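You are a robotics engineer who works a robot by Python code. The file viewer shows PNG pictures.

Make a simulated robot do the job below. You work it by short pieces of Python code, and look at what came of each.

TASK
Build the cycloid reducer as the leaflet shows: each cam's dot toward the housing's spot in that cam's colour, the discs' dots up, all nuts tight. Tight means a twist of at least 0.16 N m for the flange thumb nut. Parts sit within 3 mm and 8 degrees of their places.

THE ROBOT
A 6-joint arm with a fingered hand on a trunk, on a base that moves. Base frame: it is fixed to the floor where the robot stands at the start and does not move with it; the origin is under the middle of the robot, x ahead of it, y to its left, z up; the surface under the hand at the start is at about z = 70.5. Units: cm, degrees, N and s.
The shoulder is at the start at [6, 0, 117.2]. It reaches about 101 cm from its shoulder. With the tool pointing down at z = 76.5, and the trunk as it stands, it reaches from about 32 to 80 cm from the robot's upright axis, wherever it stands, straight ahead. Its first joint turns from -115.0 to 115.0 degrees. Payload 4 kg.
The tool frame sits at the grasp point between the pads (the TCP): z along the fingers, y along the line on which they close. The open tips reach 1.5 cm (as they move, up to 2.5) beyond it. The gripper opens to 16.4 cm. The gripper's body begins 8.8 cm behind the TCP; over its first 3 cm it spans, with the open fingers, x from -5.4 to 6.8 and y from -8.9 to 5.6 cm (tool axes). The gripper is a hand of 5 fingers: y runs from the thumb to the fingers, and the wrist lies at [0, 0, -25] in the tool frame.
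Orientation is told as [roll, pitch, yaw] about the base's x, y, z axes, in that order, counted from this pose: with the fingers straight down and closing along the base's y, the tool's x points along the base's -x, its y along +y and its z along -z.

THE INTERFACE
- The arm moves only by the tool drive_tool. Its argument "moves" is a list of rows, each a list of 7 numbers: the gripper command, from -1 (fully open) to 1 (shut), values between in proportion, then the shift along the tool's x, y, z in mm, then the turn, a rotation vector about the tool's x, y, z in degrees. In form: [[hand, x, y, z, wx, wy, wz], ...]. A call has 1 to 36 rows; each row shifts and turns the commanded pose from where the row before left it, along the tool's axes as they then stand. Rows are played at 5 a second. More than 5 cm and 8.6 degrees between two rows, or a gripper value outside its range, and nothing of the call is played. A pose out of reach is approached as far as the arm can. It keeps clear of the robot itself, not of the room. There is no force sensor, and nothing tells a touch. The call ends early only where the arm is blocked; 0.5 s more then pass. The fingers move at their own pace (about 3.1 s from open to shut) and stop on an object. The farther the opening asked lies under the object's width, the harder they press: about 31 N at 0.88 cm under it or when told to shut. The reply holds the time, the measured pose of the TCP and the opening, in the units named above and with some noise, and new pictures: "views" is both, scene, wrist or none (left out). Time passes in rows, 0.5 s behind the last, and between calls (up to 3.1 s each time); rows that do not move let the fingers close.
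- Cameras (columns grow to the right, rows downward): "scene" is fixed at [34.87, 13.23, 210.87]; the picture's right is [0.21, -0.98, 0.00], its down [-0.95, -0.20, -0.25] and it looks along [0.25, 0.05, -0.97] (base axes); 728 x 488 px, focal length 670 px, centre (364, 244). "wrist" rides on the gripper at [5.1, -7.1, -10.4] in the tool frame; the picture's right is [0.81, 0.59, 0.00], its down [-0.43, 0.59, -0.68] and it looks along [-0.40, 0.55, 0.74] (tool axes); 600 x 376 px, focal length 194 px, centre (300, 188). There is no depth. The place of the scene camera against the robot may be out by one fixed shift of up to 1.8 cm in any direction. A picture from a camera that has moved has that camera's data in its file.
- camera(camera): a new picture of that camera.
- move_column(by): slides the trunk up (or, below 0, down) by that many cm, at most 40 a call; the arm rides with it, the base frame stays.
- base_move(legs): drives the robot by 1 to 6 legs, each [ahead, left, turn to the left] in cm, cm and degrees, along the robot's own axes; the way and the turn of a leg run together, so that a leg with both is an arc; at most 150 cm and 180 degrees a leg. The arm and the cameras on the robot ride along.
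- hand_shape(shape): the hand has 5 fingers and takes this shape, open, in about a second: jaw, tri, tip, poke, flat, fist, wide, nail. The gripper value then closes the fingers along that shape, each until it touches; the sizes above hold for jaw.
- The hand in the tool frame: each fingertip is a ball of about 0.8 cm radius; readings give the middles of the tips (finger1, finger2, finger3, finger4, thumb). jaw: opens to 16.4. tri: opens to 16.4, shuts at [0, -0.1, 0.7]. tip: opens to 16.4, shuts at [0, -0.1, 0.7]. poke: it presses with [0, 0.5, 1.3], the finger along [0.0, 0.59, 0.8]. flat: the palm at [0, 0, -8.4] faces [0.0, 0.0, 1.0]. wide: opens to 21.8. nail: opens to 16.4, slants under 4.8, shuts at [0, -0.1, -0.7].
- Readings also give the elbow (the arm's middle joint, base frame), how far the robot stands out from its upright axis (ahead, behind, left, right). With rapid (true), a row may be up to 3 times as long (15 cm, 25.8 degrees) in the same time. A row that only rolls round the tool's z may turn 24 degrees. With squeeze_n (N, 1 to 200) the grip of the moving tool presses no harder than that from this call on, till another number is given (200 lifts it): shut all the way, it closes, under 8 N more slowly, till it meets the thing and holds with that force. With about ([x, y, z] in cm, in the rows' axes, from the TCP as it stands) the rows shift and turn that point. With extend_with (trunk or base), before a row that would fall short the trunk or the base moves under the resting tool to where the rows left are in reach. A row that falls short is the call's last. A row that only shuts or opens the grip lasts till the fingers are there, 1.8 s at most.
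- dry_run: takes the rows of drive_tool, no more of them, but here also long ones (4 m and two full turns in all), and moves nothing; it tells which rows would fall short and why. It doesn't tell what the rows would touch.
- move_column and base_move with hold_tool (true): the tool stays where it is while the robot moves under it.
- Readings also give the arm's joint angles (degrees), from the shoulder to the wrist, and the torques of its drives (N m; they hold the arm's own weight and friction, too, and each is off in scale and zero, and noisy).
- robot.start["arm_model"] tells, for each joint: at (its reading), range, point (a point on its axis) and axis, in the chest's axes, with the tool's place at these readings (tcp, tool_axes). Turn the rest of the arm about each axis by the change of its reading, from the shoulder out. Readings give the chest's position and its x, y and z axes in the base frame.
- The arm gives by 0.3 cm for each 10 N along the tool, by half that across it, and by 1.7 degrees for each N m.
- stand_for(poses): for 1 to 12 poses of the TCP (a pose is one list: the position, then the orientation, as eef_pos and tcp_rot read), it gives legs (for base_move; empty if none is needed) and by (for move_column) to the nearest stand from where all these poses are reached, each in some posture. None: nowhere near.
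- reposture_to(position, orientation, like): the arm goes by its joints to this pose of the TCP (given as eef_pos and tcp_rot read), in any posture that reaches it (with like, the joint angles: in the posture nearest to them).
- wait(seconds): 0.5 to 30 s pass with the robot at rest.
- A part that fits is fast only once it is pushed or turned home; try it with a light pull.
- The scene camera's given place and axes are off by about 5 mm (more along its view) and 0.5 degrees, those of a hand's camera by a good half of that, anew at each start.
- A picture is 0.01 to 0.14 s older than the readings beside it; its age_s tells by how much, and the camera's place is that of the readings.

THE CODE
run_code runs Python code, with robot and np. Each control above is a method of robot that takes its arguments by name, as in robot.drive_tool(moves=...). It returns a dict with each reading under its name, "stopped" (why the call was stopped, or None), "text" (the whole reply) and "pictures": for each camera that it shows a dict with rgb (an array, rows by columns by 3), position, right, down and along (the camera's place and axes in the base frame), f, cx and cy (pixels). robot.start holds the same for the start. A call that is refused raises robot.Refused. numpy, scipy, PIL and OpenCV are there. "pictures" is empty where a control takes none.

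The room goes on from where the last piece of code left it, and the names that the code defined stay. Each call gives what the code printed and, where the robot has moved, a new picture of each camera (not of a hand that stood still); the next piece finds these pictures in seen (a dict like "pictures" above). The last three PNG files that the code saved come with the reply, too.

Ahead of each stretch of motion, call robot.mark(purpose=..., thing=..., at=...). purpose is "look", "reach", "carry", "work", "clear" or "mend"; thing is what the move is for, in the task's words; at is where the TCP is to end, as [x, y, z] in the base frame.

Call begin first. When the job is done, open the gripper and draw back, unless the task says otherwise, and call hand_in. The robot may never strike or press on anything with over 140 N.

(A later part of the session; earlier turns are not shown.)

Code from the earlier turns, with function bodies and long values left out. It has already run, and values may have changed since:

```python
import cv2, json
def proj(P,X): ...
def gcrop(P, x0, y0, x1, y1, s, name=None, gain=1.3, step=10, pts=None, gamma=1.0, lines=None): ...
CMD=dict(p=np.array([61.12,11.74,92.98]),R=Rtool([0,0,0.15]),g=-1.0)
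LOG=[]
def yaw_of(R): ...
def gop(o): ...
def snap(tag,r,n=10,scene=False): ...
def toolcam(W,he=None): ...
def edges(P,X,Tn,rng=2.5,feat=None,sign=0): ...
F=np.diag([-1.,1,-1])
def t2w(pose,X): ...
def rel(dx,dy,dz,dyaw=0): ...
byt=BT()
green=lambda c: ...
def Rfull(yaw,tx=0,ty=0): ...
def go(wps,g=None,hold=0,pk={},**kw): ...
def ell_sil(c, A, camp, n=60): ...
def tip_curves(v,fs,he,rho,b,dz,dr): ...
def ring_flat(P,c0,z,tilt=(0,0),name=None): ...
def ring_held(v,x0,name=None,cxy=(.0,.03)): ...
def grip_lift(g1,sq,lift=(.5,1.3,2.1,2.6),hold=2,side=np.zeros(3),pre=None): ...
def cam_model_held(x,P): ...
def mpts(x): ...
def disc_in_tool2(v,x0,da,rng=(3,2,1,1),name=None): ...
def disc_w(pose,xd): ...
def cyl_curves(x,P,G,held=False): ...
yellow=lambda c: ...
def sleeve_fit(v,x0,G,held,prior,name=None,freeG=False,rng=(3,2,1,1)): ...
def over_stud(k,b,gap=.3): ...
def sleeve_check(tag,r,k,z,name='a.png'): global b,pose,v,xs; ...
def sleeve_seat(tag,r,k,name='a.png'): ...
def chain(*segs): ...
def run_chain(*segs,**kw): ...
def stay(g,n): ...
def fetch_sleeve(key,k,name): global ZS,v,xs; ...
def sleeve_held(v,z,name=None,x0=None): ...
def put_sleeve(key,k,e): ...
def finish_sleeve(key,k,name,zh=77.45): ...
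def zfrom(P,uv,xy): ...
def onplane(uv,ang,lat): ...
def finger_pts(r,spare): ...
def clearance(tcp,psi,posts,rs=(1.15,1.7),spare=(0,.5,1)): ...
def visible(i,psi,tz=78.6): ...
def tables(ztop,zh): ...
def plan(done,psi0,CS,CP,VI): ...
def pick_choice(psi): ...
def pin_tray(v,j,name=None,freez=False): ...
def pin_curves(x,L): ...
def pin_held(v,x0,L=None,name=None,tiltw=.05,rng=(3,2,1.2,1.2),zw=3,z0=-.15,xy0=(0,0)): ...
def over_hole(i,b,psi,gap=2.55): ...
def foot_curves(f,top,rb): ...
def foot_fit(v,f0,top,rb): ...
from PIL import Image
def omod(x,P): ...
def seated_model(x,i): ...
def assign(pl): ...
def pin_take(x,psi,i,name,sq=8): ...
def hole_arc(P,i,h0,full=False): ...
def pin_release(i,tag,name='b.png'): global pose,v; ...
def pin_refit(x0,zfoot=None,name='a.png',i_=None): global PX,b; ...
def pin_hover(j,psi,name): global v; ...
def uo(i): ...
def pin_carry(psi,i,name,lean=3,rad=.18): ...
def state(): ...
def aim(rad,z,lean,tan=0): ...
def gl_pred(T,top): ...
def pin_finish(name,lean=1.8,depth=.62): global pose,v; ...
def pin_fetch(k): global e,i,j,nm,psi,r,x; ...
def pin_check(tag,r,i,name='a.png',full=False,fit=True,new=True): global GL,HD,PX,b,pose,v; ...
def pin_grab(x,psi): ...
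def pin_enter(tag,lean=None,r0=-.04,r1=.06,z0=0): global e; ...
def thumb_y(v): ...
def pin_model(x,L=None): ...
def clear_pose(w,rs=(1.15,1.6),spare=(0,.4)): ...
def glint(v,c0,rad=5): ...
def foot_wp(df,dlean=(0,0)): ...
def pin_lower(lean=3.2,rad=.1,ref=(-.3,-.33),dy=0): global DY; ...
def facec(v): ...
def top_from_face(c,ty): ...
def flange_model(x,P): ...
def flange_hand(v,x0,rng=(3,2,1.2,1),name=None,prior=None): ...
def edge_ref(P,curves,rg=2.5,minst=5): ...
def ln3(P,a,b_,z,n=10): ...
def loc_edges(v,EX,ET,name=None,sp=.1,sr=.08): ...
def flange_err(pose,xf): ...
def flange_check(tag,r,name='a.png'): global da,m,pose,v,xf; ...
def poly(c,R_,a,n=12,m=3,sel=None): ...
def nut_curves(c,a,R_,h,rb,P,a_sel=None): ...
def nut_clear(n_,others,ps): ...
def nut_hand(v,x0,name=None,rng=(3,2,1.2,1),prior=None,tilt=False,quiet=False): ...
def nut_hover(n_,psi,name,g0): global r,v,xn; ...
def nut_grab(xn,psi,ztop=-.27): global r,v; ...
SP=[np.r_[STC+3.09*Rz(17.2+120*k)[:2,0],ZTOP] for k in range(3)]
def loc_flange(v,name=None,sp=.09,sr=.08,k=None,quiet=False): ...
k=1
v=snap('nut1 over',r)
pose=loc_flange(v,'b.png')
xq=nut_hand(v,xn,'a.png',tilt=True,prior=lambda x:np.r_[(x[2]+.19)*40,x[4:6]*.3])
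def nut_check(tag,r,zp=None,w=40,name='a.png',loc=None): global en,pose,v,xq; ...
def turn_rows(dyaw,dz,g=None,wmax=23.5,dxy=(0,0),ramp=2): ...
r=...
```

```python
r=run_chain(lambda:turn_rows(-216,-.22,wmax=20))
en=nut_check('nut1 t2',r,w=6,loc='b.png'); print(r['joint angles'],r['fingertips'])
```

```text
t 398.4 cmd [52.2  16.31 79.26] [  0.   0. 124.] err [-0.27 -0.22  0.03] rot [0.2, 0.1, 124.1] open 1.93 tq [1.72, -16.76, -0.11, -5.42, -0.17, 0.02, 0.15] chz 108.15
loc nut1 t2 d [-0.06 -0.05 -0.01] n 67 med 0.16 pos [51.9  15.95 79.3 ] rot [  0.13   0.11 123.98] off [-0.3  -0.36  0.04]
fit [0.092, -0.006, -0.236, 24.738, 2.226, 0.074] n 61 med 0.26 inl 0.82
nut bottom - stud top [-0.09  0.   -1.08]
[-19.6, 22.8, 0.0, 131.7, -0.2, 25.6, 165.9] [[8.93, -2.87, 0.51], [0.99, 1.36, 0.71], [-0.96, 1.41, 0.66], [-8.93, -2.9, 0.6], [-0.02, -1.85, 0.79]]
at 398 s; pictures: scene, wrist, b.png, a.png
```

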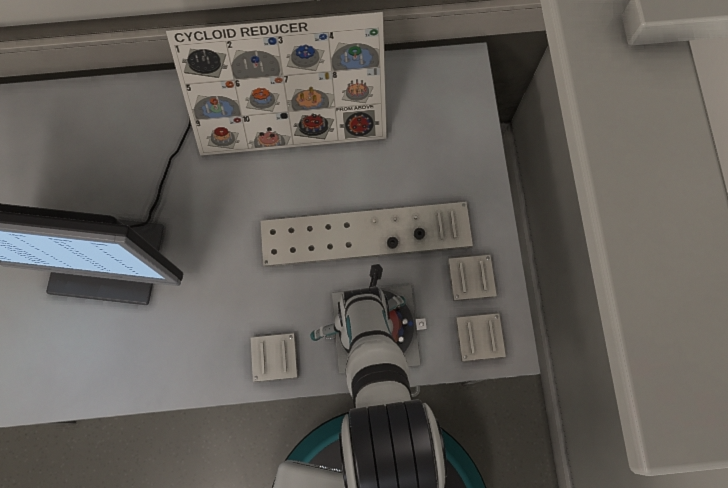

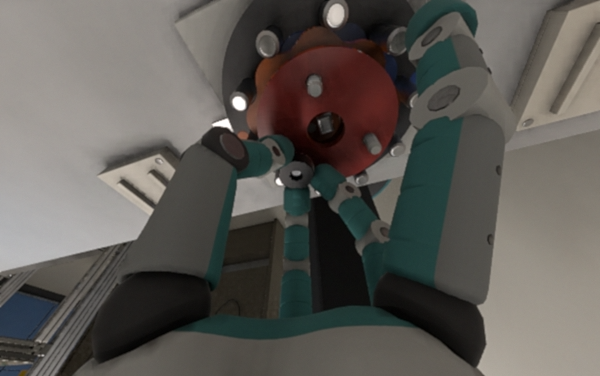

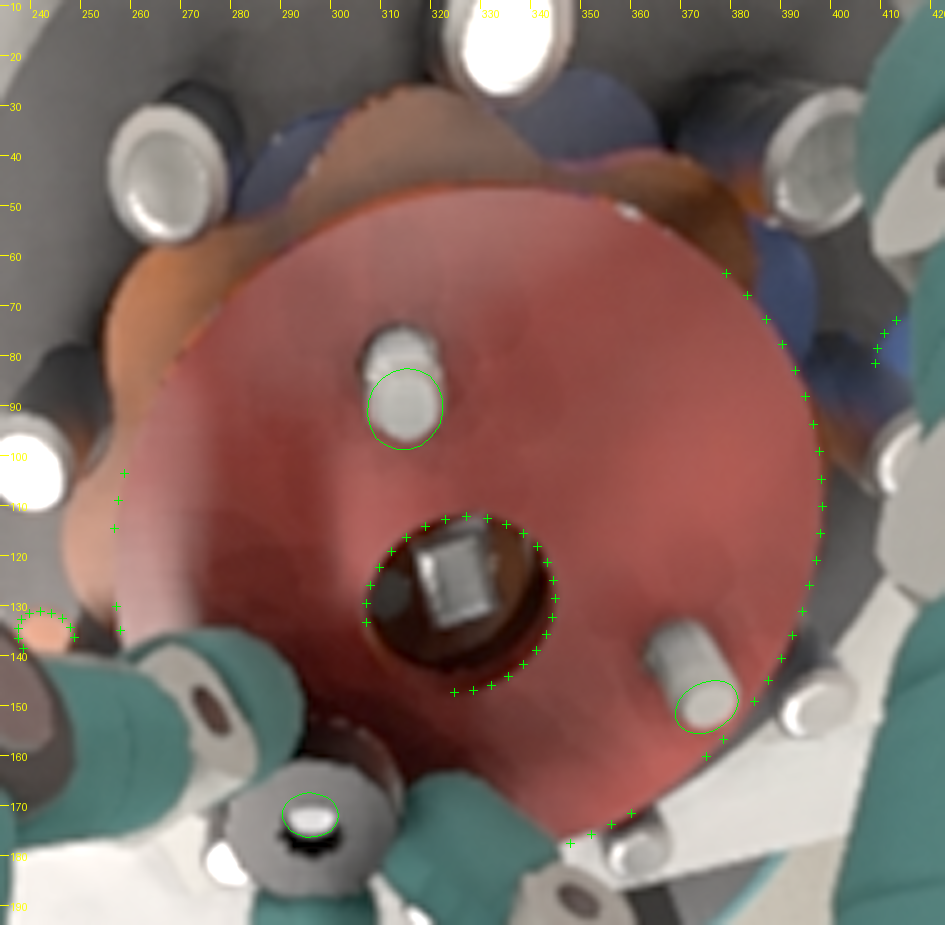

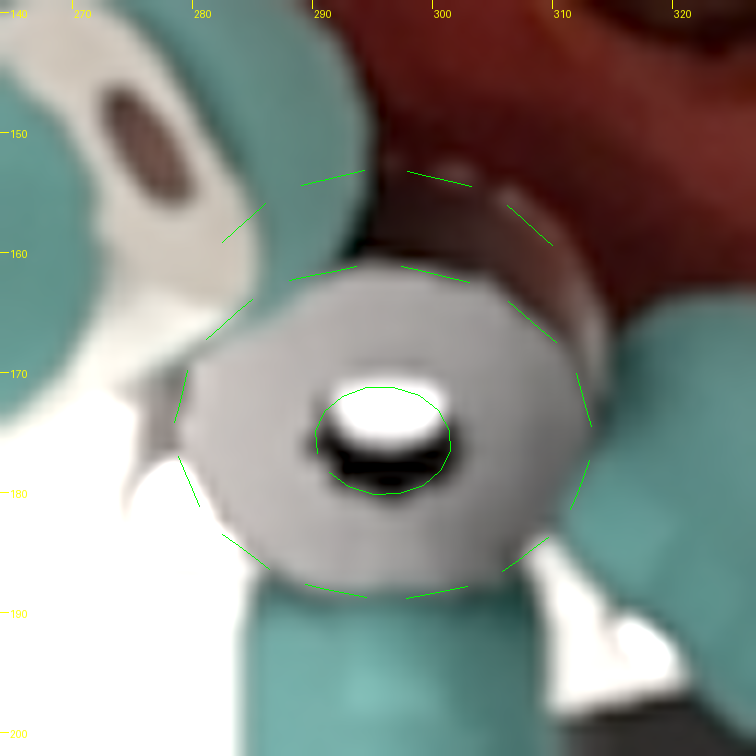

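```python
def readings(n=6):
    rs=[robot.camera(camera='wrist') for _ in range(n)]
    return np.mean([q['eef_pos'] for q in rs],0),np.mean([q['joint torques'] for q in rs],0),np.std([q['joint torques'] for q in rs],0)
print(readings())
r=go([rel(0,0,-.2)],hold=1,pk=dict(v=.08)); en=nut_check('nut1 press',r,w=6); print(readings())
```

```text
Traceback (most recent call last):
  File "code203", line 4, in <module>
    print(readings())
          ~~~~~~~~^^
  File "code203", line 3, in readings
    return np.mean([q['eef_pos'] for q in rs],0),np.mean([q['joint torques'] for q in rs],0),np.std([q['joint torques'] for q in rs],0)
                    ~^^^^^^^^^^^
KeyError: 'eef_pos'
at 398 s; pictures: none, as the robot has not moved
```

```python
r=go([rel(0,0,-.2)],hold=1,pk=dict(v=.08)); en=nut_check('nut1 press',r,w=6)
```

```text
t 400.0 cmd [52.2  16.31 79.06] [  0.   0. 124.] err [-0.24 -0.23  0.18] rot [0.3, 0.1, 124.0] open 1.99 tq [2.48, -16.08, 0.25, -5.65, -0.26, -0.66, 0.1] chz 108.14
loc nut1 press d [-0.03 -0.05  0.02] n 64 med 0.17 pos [51.93 15.94 79.25] rot [  0.22   0.11 123.94] off [-0.27 -0.37  0.19]
fit [-0.083, -0.267, 0.215, 28.704, -0.258, 3.945] n 62 med 0.16 inl 0.73
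nut bottom - stud top [ 0.25 -0.01 -0.67]
at 400 s; pictures: scene, wrist, a.png
```

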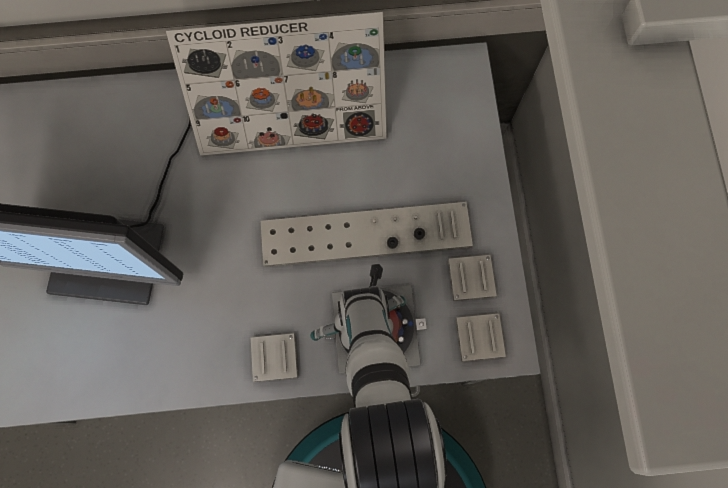

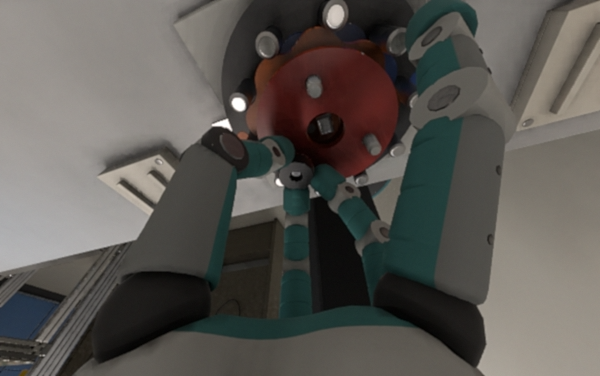

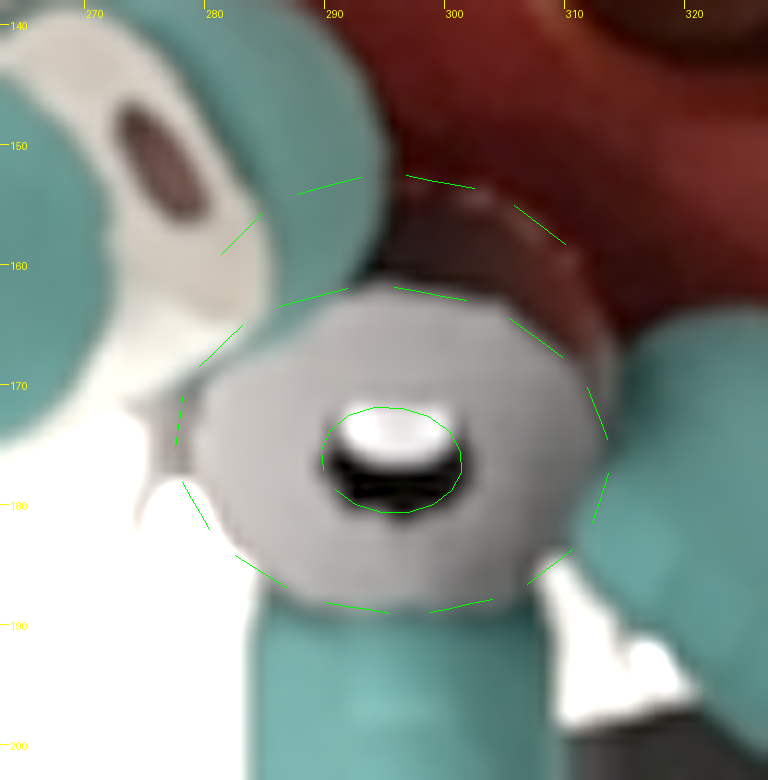

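```python
def nut_on(tag,r,name='a.png',quiet=False):
    """nut on stud k: world height and angle, its axis held to the stud"""
    global v,pose,xq
    v=snap(tag,r); pose=loc_flange(v,quiet=quiet); Rh=pose[1]@F; s=Rh.T@(np.r_[SP[k][:2],pose[0][2]-.25]-pose[0])
    T=toolcam(v['W']); best=None
    for a0 in (0,10,20):
        x=nut_hand(v,np.r_[s[:2],ZN-pose[0][2],a0],prior=lambda x:np.repeat((x[:2]-s[:2])*12,4),quiet=True,rng=(3,2,1.2,1))
        L=poly(x[:3],1.22,x[3],m=4); X=np.concatenate(L); u,n,s_=edges(T,X,np.concatenate([np.gradient(l,axis=0) for l in L]),1.2); c=np.mean(np.minimum(abs(((proj(T,X)-u)*n).sum(1)),.6)+.6*(s_<2.5))
        if best is None or c<best[0]: best=(c,x)
    xq=nut_hand(v,best[1],name,prior=lambda x:np.repeat((x[:2]-s[:2])*12,4),quiet=True,rng=(1,))
    zt=t2w(pose,xq[:3])[2]; print('stud in hand',s[:2],'nut in hand',xq[:3],'angle in hand',round(xq[3]%30,1),'world',round((xq[3]+yaw_of(pose[1])[2])%30,1),'top z',round(zt,2),'tq7',r['joint torques'][6]); return zt
ZN=79.09
print(nut_on('',LOG[-1]['r']))
YH={0:92,1:96,2:88}; STROKE=332
def rewind(dz=0,dxy=(0,0),op=3.3):
    return [lambda:([(CMD['p'],CMD['R'],gop(op))],np.r_[CMD['yaw'],CMD['t']]),lambda:turn_rows(YH[k]-CMD['yaw'],dz,dxy=dxy),lambda:stay(CMD['g'],1),lambda:stay(1.0,1)]
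r=run_chain(*rewind(79.24-CMD['p'][2],(.02,.03)),lambda:turn_rows(-166,-.13),squeeze_n=12)
z1=nut_on('nut1 s2a',r,'b.png')
```

```text
loc  d [-0.02 -0.05  0.02] n 64 med 0.15 pos [51.93 15.94 79.25] rot [  0.23   0.1  123.95] off [-0.27 -0.37  0.19]
stud in hand [ 0.06 -0.06] nut in hand [ 0.08 -0.06 -0.1 ] angle in hand 23.2 world 27.1 top z 79.15 tq7 0.1
79.14602544282556
t 408.3 cmd [52.22 16.34 79.11] [  0.   0. -70.] err [-0.34 -0.34  0.  ] rot [-0.4, -0.1, -70.3] open 2.07 tq [1.79, -15.56, 0.08, -5.45, -0.26, 0.08, 0.1] chz 108.14
loc nut1 s2a d [-0.07  0.07  0.15] n 47 med 0.13 pos [51.94 16.01 79.3 ] rot [ -0.39  -0.12 -70.29] off [-0.28 -0.33  0.19]
stud in hand [-0.01  0.01] nut in hand [-0.01  0.01 -0.1 ] angle in hand 29.5 world 19.3 top z 79.2 tq7 0.1
at 408 s; pictures: scene, wrist, a.png, b.png
```

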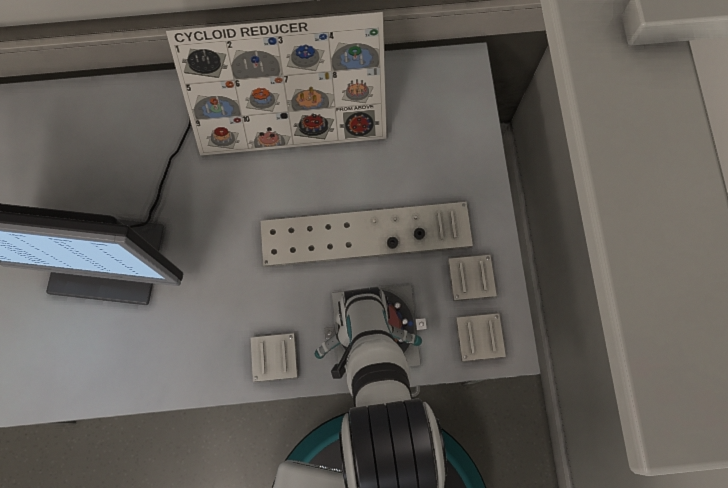

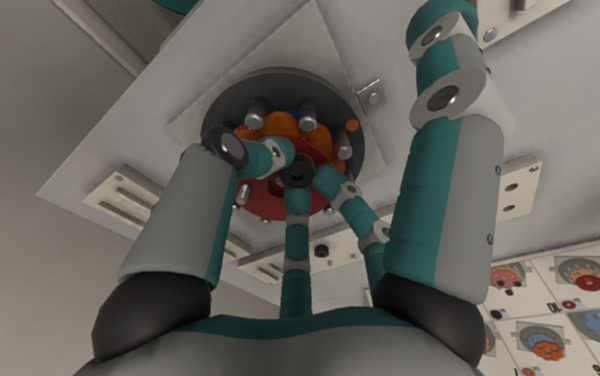

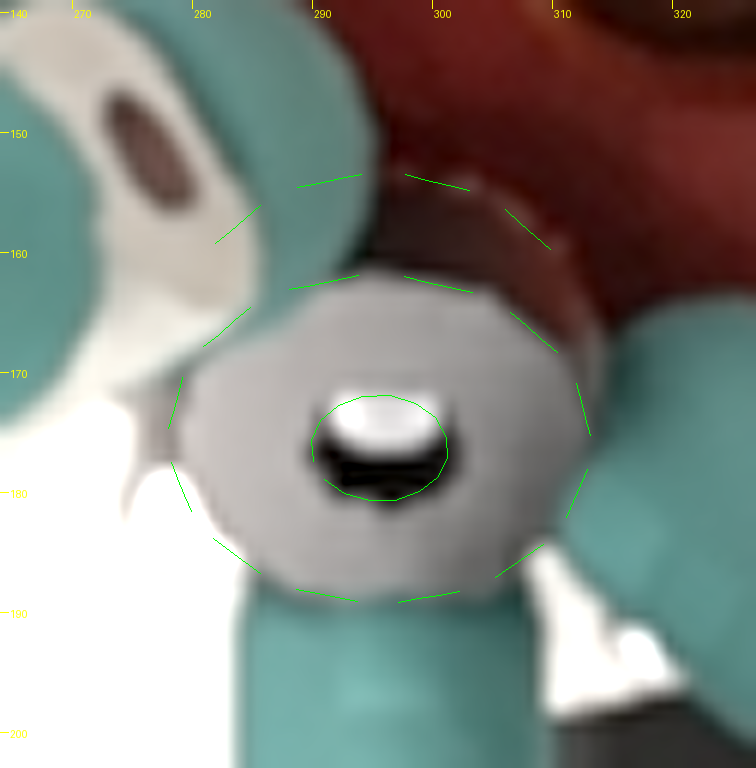

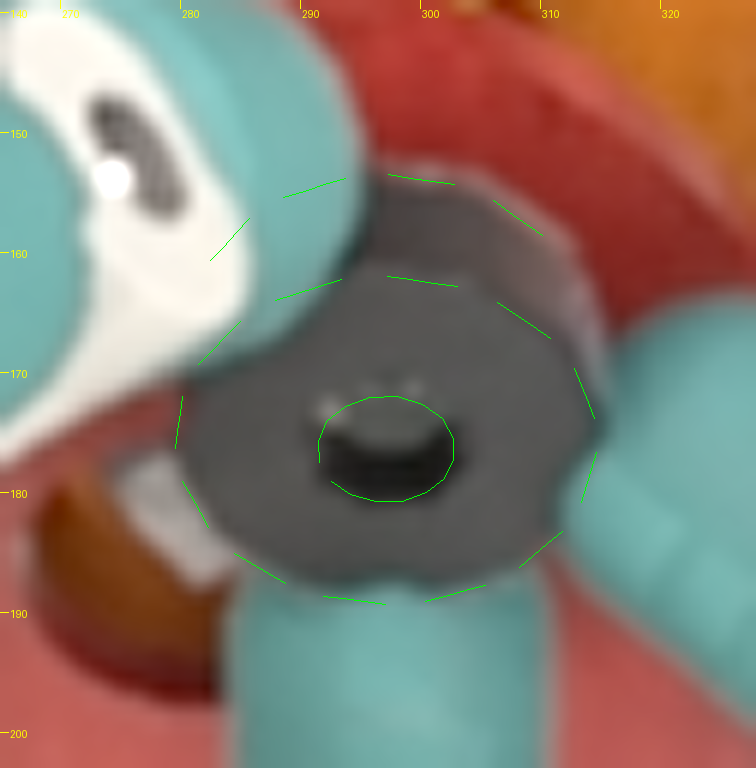

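```python
I=Image.new('RGB',(1800,1100))
for q,t in enumerate(['nut lift','nut1 touch','nut1 touch2','nut1 t1','nut1 t2','nut1 press','nut1 s2a']):
    I.paste(gcrop(byt[t]['W'],274,142,322,196,9,None,2.4,gamma=.7),(450*(q%4),520*(q//4)))
I.save('a.png')
```

```text
at 408 s; pictures: a.png
```

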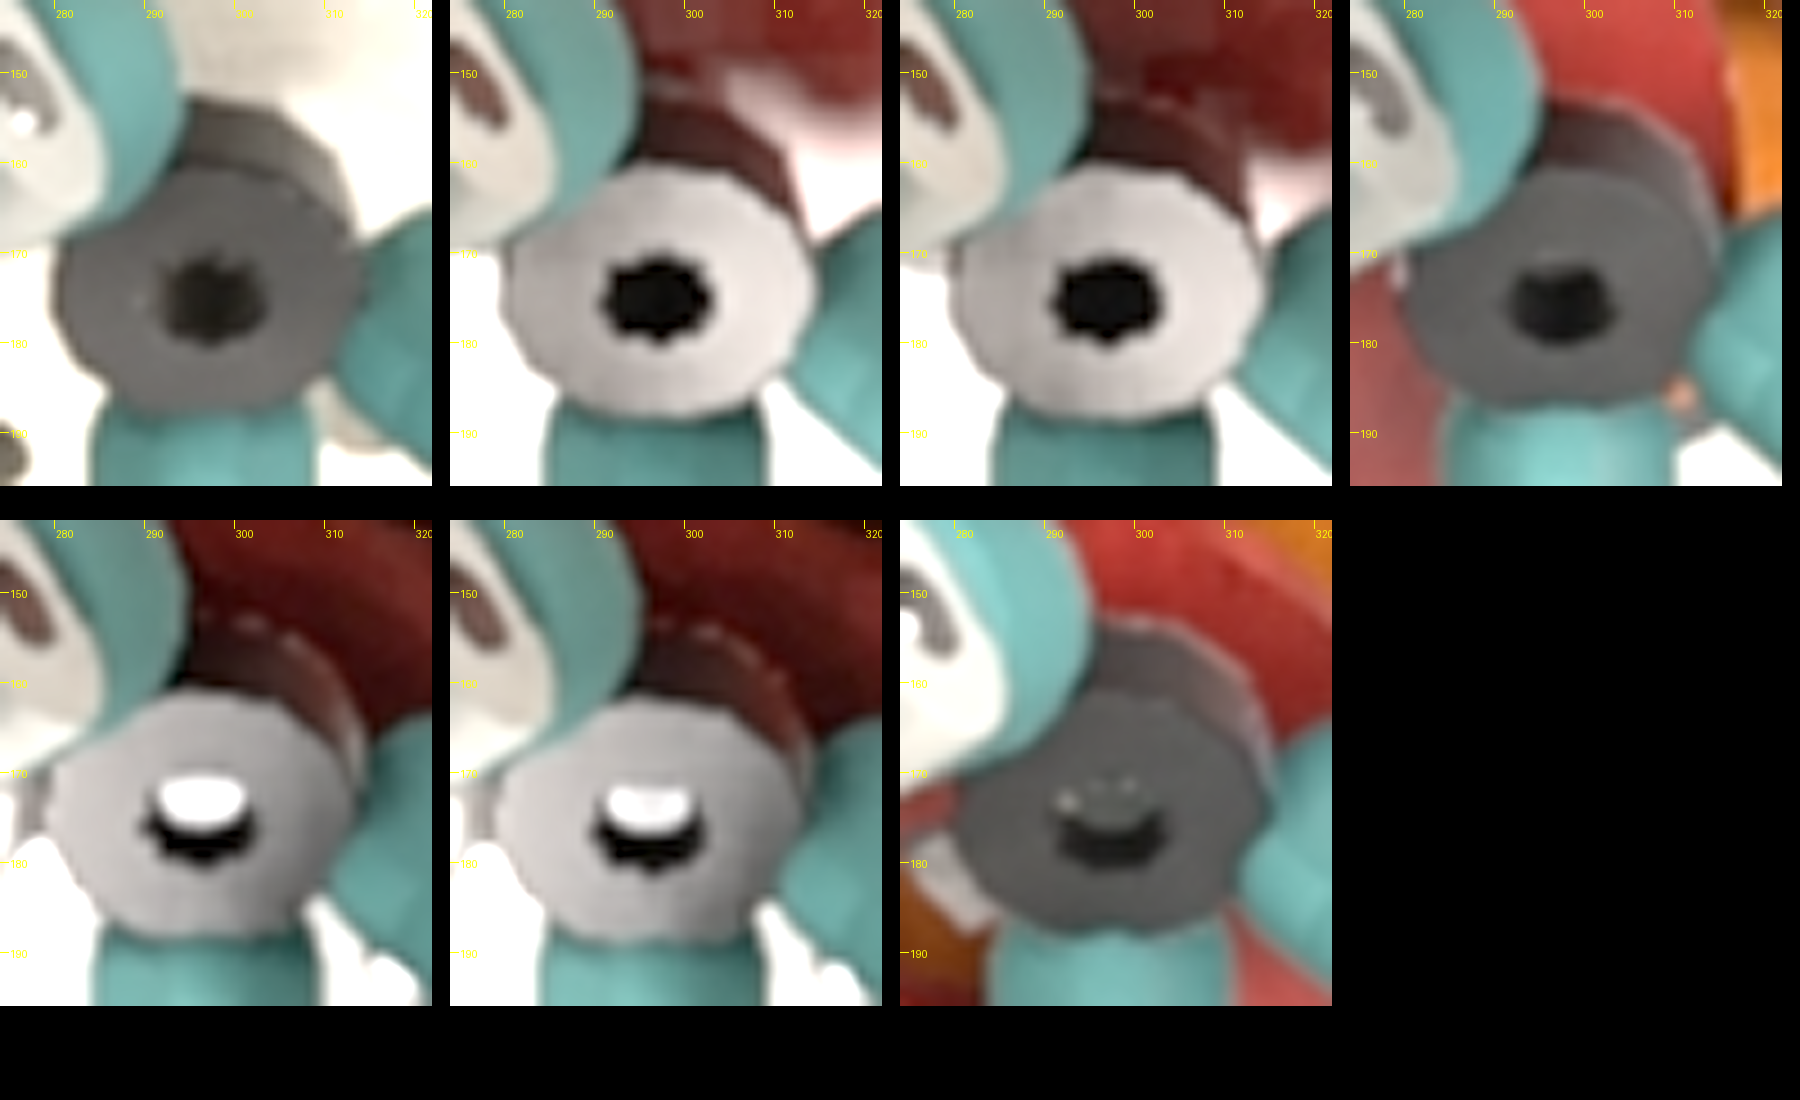

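```python
r=run_chain(lambda:turn_rows(-166,-.04))
z2=nut_on('nut1 s2b',r,'b.png')
def bore_prof(v):
    g=v['W']['rgbf'].mean(2); T=toolcam(v['W']); return cv2.resize(g[164:194,293:299].mean(1)[:,None].astype(np.float32),(1,30))[:,0]
for t in ('nut1 t2','nut1 press','nut1 s2b'): print(t,bore_prof(byt[t]).round().astype(int).tolist())
```

```text
t 410.8 cmd [52.22 16.34 79.07] [  0.   0. 124.] err [-0.36 -0.32  0.08] rot [0.2, 0.3, 123.7] open 2.03 tq [1.75, -15.57, 0.22, -5.69, -0.07, -0.18, 0.07] chz 108.14
loc nut1 s2b d [-0.03 -0.   -0.03] n 65 med 0.2 pos [51.95 15.92 79.15] rot [  0.08   0.19 123.59] off [-0.27 -0.42  0.08]
stud in hand [ 0.09 -0.05] nut in hand [ 0.1  -0.06 -0.1 ] angle in hand 22.8 world 26.4 top z 79.05 tq7 0.07
nut1 t2 [64, 64, 64, 63, 61, 59, 81, 121, 133, 134, 125, 81, 28, 1, 1, 10, 33, 54, 60, 59, 61, 61, 60, 54, 38, 34, 41, 45, 49, 51]
nut1 press [66, 65, 65, 66, 67, 67, 64, 74, 102, 111, 111, 96, 52, 7, 1, 3, 18, 43, 58, 60, 61, 61, 60, 58, 48, 39, 42, 47, 50, 52]
nut1 s2b [65, 64, 63, 64, 65, 64, 65, 111, 169, 173, 168, 172, 161, 101, 32, 1, 9, 34, 54, 58, 58, 56, 56, 57, 52, 40, 37, 42, 45, 47]
at 411 s; pictures: scene, wrist, b.png
```

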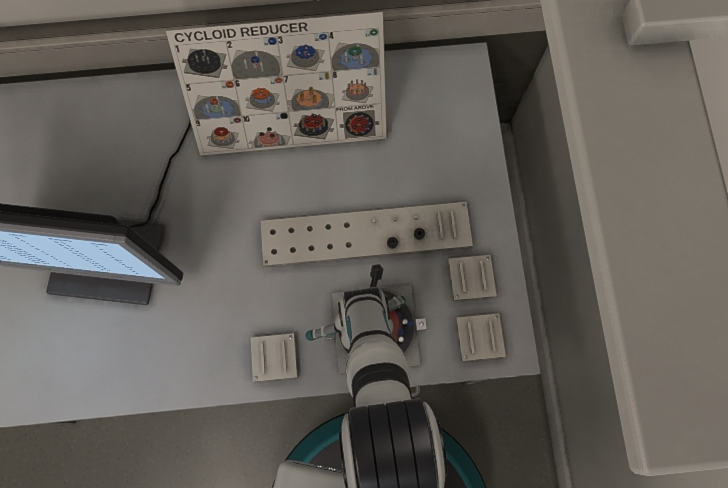

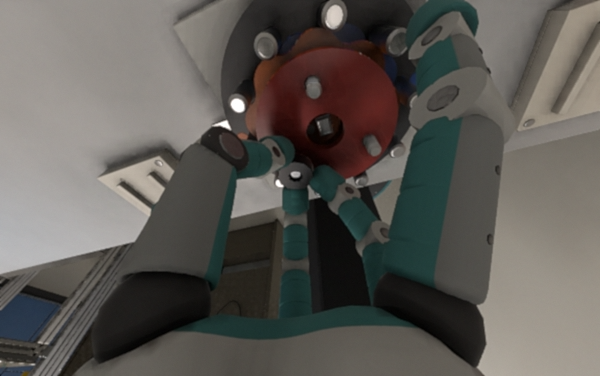

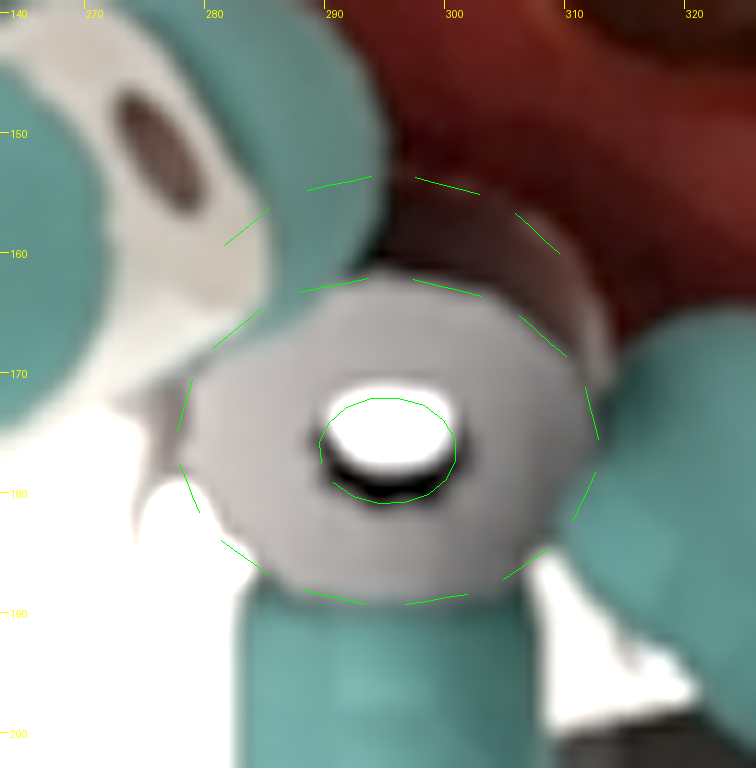

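```python
def stroke(tag,dz0=0,dxy=(0,0),sq=8,name='a.png',ang=STROKE):
    global r,ZN
    r=run_chain(*rewind(dz0,dxy),lambda:turn_rows(-ang,-.125*ang/360),squeeze_n=sq); ZN-=.125*ang/360
    z=nut_on(tag,r,name,quiet=True); print('expected',round(ZN,2),'bore',bore_prof(v).round().astype(int).tolist()[5:22]); return z
ZN=79.04
z=stroke('nut1 s3',.12,(0,.04),name='a.png')
if abs(r['joint torques'][6]-.1)<.12: z=stroke('nut1 s4',name='b.png')
```

```text
t 421.1 cmd [52.22 16.38 79.07] [  0.   0. 124.] err [-0.38 -0.35  0.01] rot [0.2, 0.0, 123.6] open 2.01 tq [0.78, -16.26, -0.02, -5.97, 0.14, -0.27, 0.11] chz 108.14
stud in hand [ 0.02 -0.06] nut in hand [ 0.02 -0.06 -0.17] angle in hand 4.2 world 7.7 top z 78.94 tq7 0.11
expected 78.92 bore [88, 148, 190, 198, 196, 199, 205, 183, 104, 22, 15, 42, 57, 58, 57, 58, 60]
t 431.2 cmd [52.22 16.38 78.96] [  0.   0. 124.] err [-0.34 -0.38  0.03] rot [0.4, 0.1, 123.7] open 1.99 tq [1.13, -16.54, 0.16, -5.87, 0.03, -0.25, 0.14] chz 108.14
stud in hand [ 0.   -0.02] nut in hand [ 0.03 -0.02 -0.19] angle in hand 13.1 world 16.8 top z 78.78 tq7 0.14
expected 78.81 bore [57, 54, 98, 157, 174, 175, 176, 177, 166, 118, 54, 31, 51, 56, 56, 58, 58]
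at 431 s; pictures: scene, wrist, a.png, b.png
```

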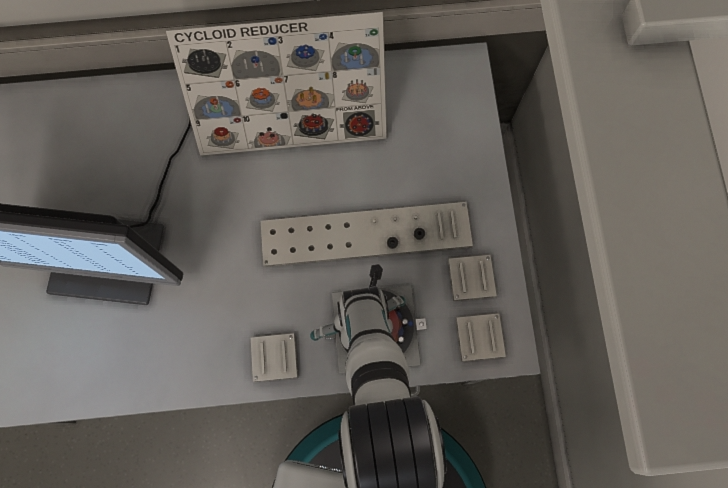

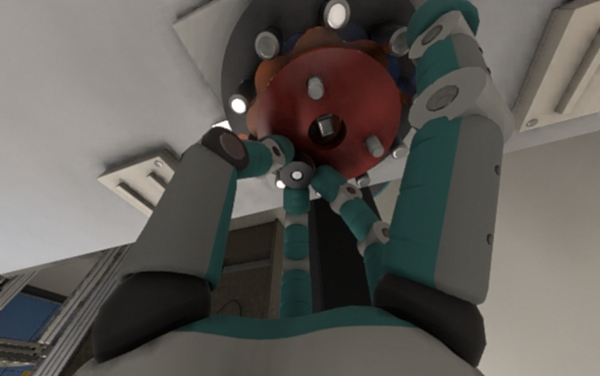

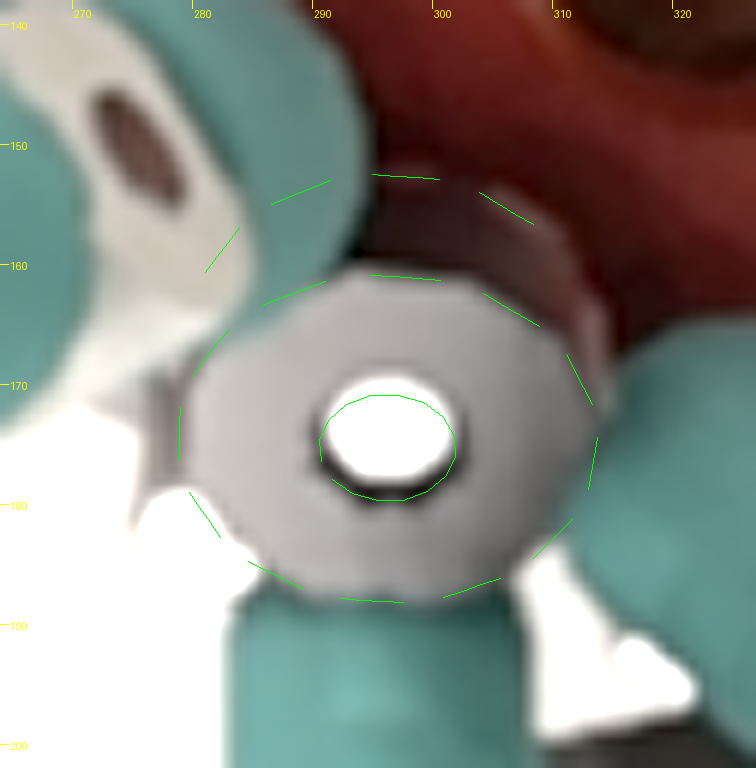

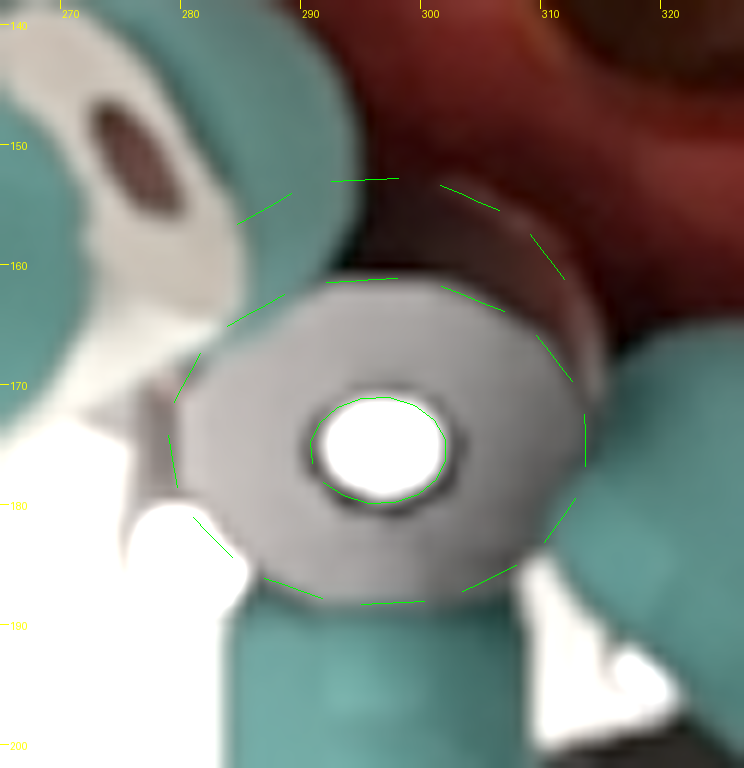

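```python
ZN=78.8
z=stroke('nut1 s5',.03,name='a.png')
print([robot.wait(seconds=.5)['joint torques'][6] for _ in range(2)])
```

```text
t 441.1 cmd [52.22 16.38 78.87] [  0.   0. 124.] err [-0.34 -0.26 -0.05] rot [0.3, -0.1, 123.5] open 1.91 tq [2.06, -15.17, -0.2, -4.22, -0.14, 0.12, 0.09] chz 108.14
stud in hand [ 0.02 -0.01] nut in hand [ 0.03 -0.02 -0.18] angle in hand 15.2 world 18.6 top z 78.7 tq7 0.09
expected 78.68 bore [64, 52, 37, 95, 168, 192, 195, 197, 199, 192, 155, 86, 51, 61, 62, 62, 62]
[0.09, 0.17]
at 442 s; pictures: scene, wrist, a.png
```

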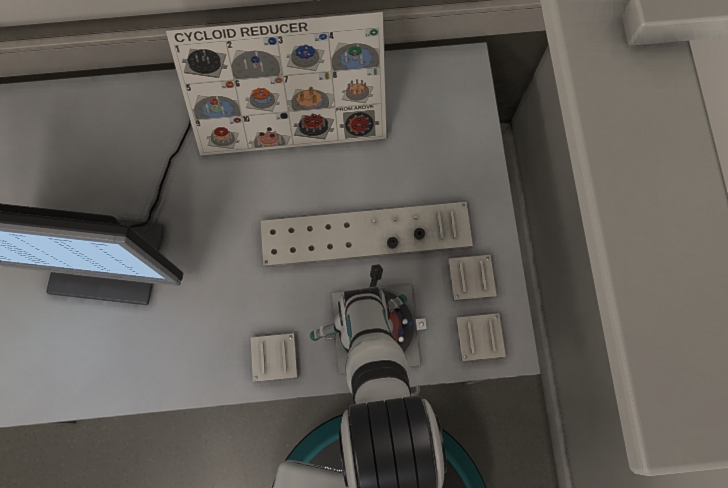

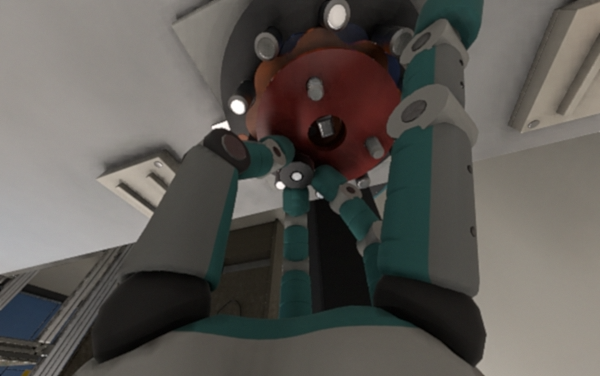

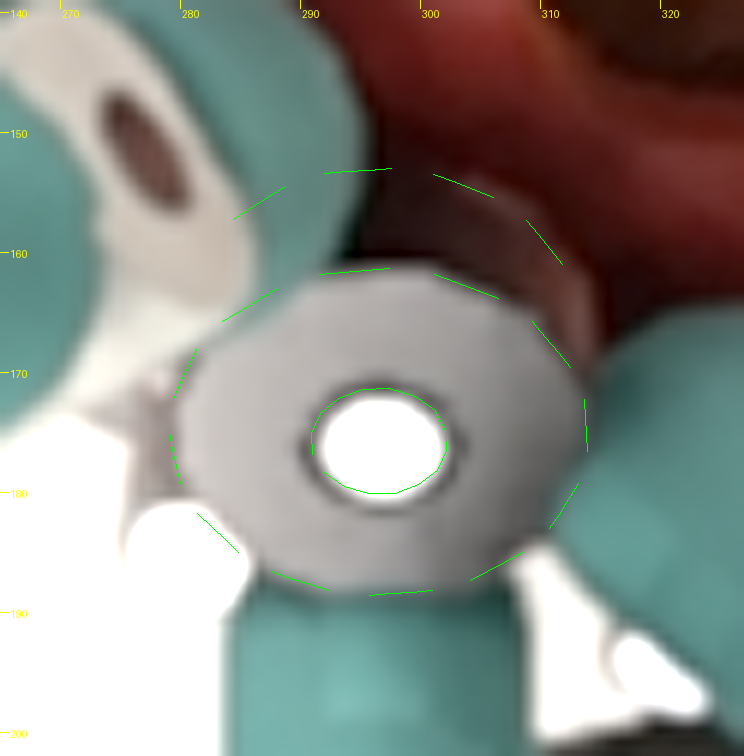

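```python
for l in LOG[-7:]: print(l['cmd'],l['r']['fingertips'],l['r']['joint torques'],l['r']['eef_pos'])
print(robot.start['text'][-1500:] if 'text' in robot.start else '')
print(r['text'])
```

```text
[52.22 16.34 79.07] [[8.93, -2.87, 0.51], [0.9, 1.38, 0.62], [-1.1, 1.35, 0.7], [-9.89, -3.24, 0.03], [-0.03, -1.73, 0.64]] [1.75, -15.57, 0.22, -5.69, -0.07, -0.18, 0.07] [51.86, 16.02, 79.15]
[52.22 16.38 79.08] [[8.93, -2.87, 0.51], [0.97, 1.36, 0.6], [-1.12, 1.4, 0.56], [-8.93, -2.85, 0.51], [-0.02, -1.78, 0.59]] [1.58, -17.68, -0.09, -5.46, -0.06, -0.2, 0.01] [51.84, 16.06, 79.14]
[52.22 16.38 79.07] [[8.96, -2.97, 0.43], [1.04, 1.47, 0.61], [-1.08, 1.4, 0.6], [-8.93, -2.85, 0.51], [-0.02, -1.78, 0.59]] [0.78, -16.26, -0.02, -5.97, 0.14, -0.27, 0.11] [51.84, 16.03, 79.08]
[52.22 16.38 78.96] [[9.04, -2.91, 0.45], [1.04, 1.47, 0.61], [-1.08, 1.4, 0.6], [-8.92, -2.87, 0.5], [-0.02, -1.78, 0.59]] [1.96, -17.19, -0.28, -6.54, -0.24, -0.73, 0.08] [51.91, 15.96, 78.98]
[52.22 16.38 78.96] [[9.04, -2.91, 0.45], [1.04, 1.47, 0.61], [-1.08, 1.4, 0.6], [-8.92, -2.87, 0.5], [-0.02, -1.78, 0.59]] [1.13, -16.54, 0.16, -5.87, 0.03, -0.25, 0.14] [51.88, 16.0, 78.99]
[52.22 16.38 78.88] [[9.44, -3.09, 0.28], [1.04, 1.47, 0.61], [-1.1, 1.43, 0.59], [-8.96, -2.93, 0.51], [-0.01, -1.69, 0.66]] [1.92, -16.48, -0.18, -4.63, -0.36, -0.03, 0.16] [51.92, 16.1, 78.81]
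[52.22 16.38 78.87] [[9.44, -3.09, 0.28], [1.0, 1.56, 0.63], [-1.1, 1.43, 0.59], [-8.96, -2.93, 0.51], [-0.01, -1.69, 0.66]] [2.06, -15.17, -0.2, -4.22, -0.14, 0.12, 0.09] [51.88, 16.12, 78.82]
time: 0.0
eef_pos: [51.27, 8.54, 102.05]
tcp_rot: [-0.1, 0.1, 0.1]
opening: 16.4
shape: jaw
fingertips: [[8.48, -2.79, 0.71], [5.34, 7.36, 0.72], [-5.24, 7.28, 0.67], [-8.56, -2.76, 0.73], [0.03, -9.04, 0.76]]
joint angles: [-10.6, 14.5, 0.0, 115.9, 0.0, 49.6, -79.4]
joint torques: [1.17, -16.24, 0.13, -7.77, 0.04, -0.04, 0.05]
elbow: [18.62, 2.37, 150.36]
trunk travel left (down, up): [-70.0, 29.0]
robot x, y, heading: [-0.16, 0.11, -0.2]
stands out: [60.9, 30.8, 30.8, 30.8]
chest position: [0.09, 0.2, 117.19]
chest axes: [[1.0, 0.0, -0.0012], [0.0, 1.0, -0.0011], [0.0012, 0.0011, 1.0]]
time: 441.1
eef_pos: [51.88, 16.12, 78.82]
tcp_rot: [0.3, -0.1, 123.5]
opening: 1.91
shape: tri
fingertips: [[9.44, -3.09, 0.28], [1.0, 1.56, 0.63], [-1.1, 1.43, 0.59], [-8.96, -2.93, 0.51], [-0.01, -1.69, 0.66]]
joint angles: [-19.6, 23.6, 0.0, 131.4, 0.1, 25.1, 166.0]
joint torques: [2.06, -15.17, -0.2, -4.22, -0.14, 0.12, 0.09]
elbow: [32.47, 9.1, 139.12]
joints allow a turn about the tool's z of: [0.0, -340.0]
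trunk travel left (down, up): [-61.0, 38.0]
robot x, y, heading: [9.7, 2.72, -0.0]
stands out: [53.8, 32.6, 30.8, 30.8]
chest position: [9.93, 3.19, 108.14]
chest axes: [[1.0, 0.0018, -0.0011], [-0.0018, 1.0, -0.0015], [0.0011, 0.0015, 1.0]]
at 442 s; pictures: none, as the robot has not moved
```

```python
ZN=78.7
r=run_chain(*rewind(.1),lambda:stay(1.0,1),lambda:turn_rows(-120,-.04,wmax=15),squeeze_n=8); ZN-=.04
z=nut_on('nut1 s6a',r,'a.png',quiet=True); print(r['fingertips'])
```

```text
t 450.1 cmd [52.22 16.38 78.93] [  0.   0. -24.] err [-0.33 -0.46 -0.08] rot [-0.6, 0.0, -24.3] open 1.94 tq [0.89, -17.4, -0.23, -6.2, 0.3, -0.37, 0.19] chz 108.14
stud in hand [ 0.02 -0.02] nut in hand [ 0.03 -0.03 -0.24] angle in hand 2.7 world 8.4 top z 78.69 tq7 0.19
[[8.88, -2.9, 0.44], [1.17, 1.41, 0.59], [-0.98, 1.6, 0.63], [-8.89, -2.93, 0.5], [-0.01, -1.69, 0.66]]
at 450 s; pictures: scene, wrist, a.png
```

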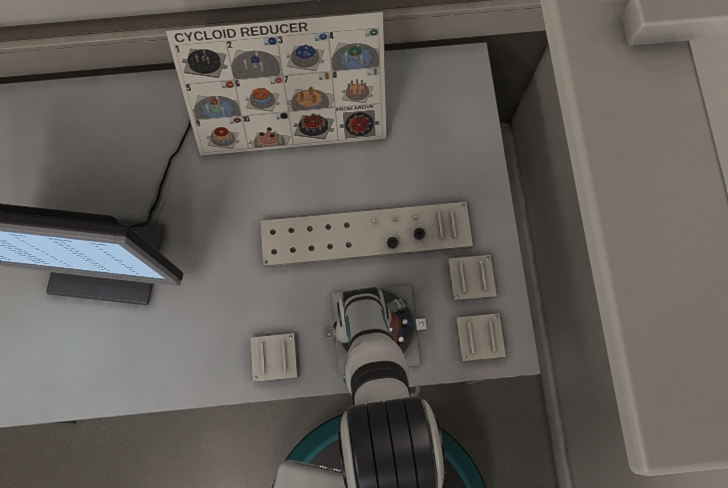

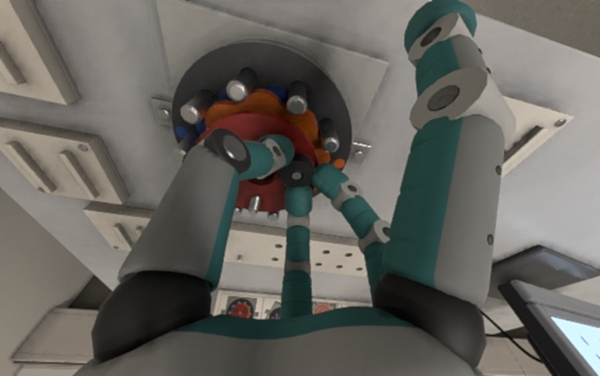

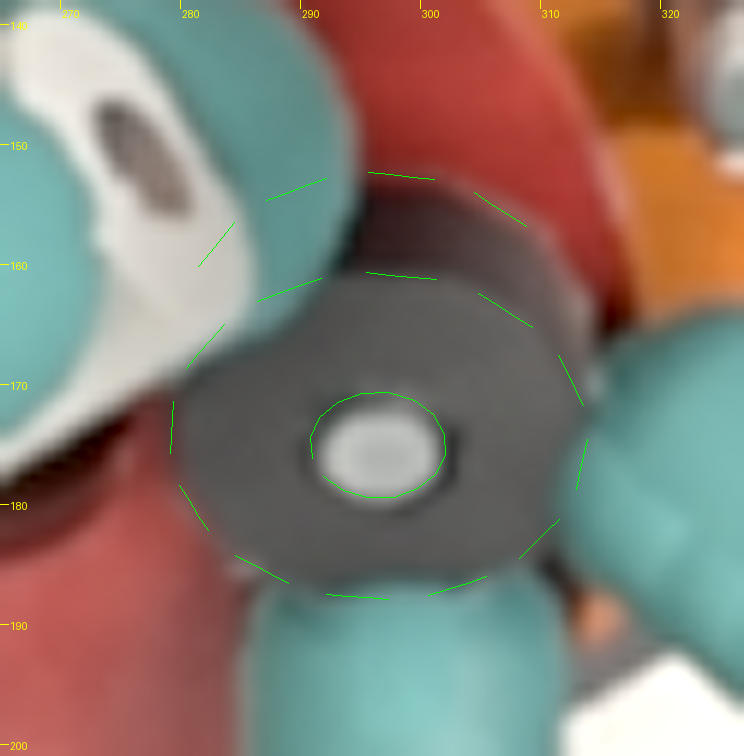

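```python
def tq7(n=2): return [robot.wait(seconds=.5)['joint torques'][6] for _ in range(n)]
r=run_chain(lambda:stay(1.0,2),lambda:turn_rows(-18,-.005,wmax=5,ramp=0),squeeze_n=25)
print(tq7()); z=nut_on('nut1 s6b',r,'a.png',quiet=True); print(r['fingertips'])
```

```text
t 451.8 cmd [52.22 16.38 78.93] [  0.   0. -42.] err [-0.49 -0.3  -0.03] rot [-0.6, 0.1, -42.0] open 2.0 tq [4.18, -18.63, -0.25, -8.02, -0.5, -1.03, 0.28] chz 108.18
[0.26, 0.25]
stud in hand [0.26 0.06] nut in hand [ 0.27  0.06 -0.27] angle in hand 12.1 world 0.1 top z 78.71 tq7 0.28
[[9.0, -2.84, 0.51], [1.01, 1.09, 0.58], [-0.81, 1.75, 0.56], [-8.89, -2.93, 0.5], [-0.03, -1.59, 0.57]]
at 453 s; pictures: scene, wrist, a.png
```

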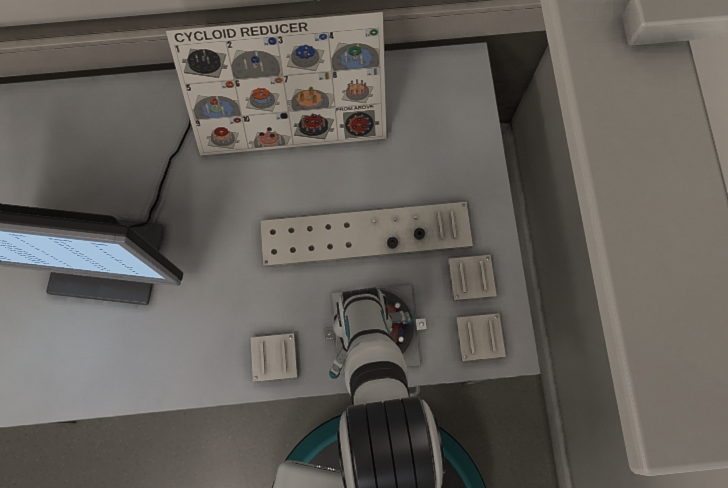

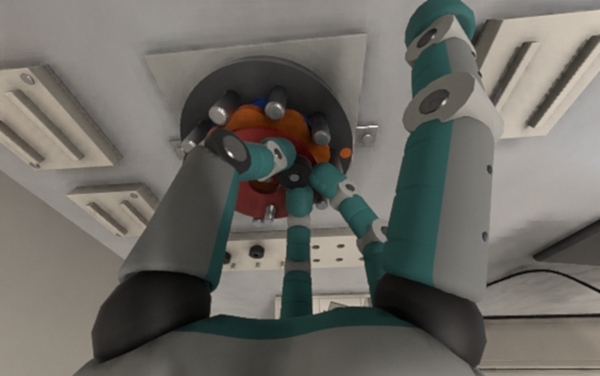

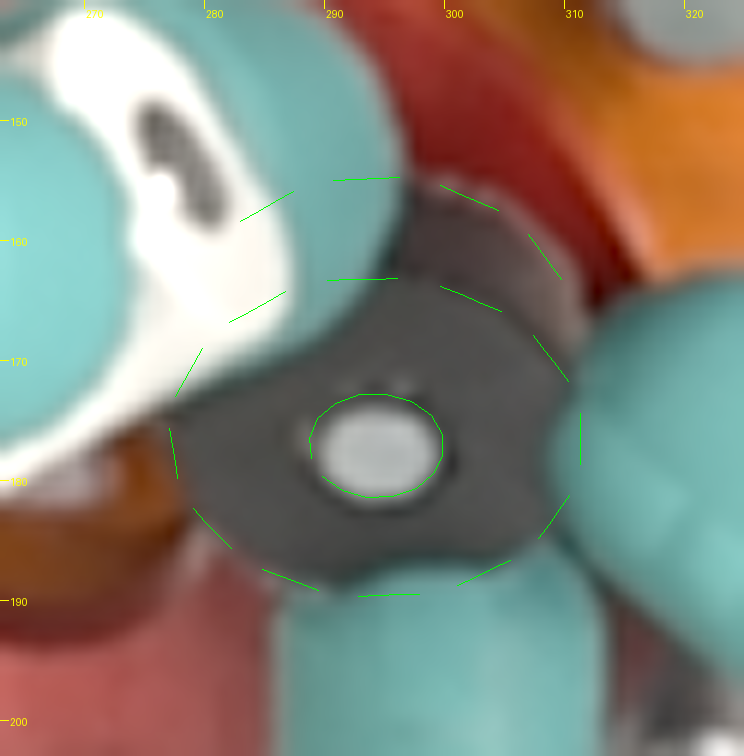

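```python
r=run_chain(lambda:turn_rows(-14,-.005,wmax=5,ramp=0),squeeze_n=30)
print(tq7()); z=nut_on('nut1 s6c',r,'a.png',quiet=True); print(r['fingertips'])
```

```text
t 453.9 cmd [52.22 16.38 78.92] [  0.   0. -56.] err [-0.54 -0.39 -0.1 ] rot [-0.3, 0.1, -55.6] open 1.99 tq [2.12, -19.89, -0.18, -10.02, -0.02, -2.11, 0.38] chz 108.13
[0.28, 0.07]
stud in hand [-0.33  0.38] nut in hand [-0.34  0.38 -0.3 ] angle in hand 27.1 world 1.1 top z 78.65 tq7 0.38
[[9.0, -2.84, 0.51], [1.36, 1.28, 0.71], [-1.83, 0.5, 0.26], [-8.89, -2.93, 0.5], [-0.04, -1.32, 0.48]]
at 455 s; pictures: scene, wrist, a.png
```

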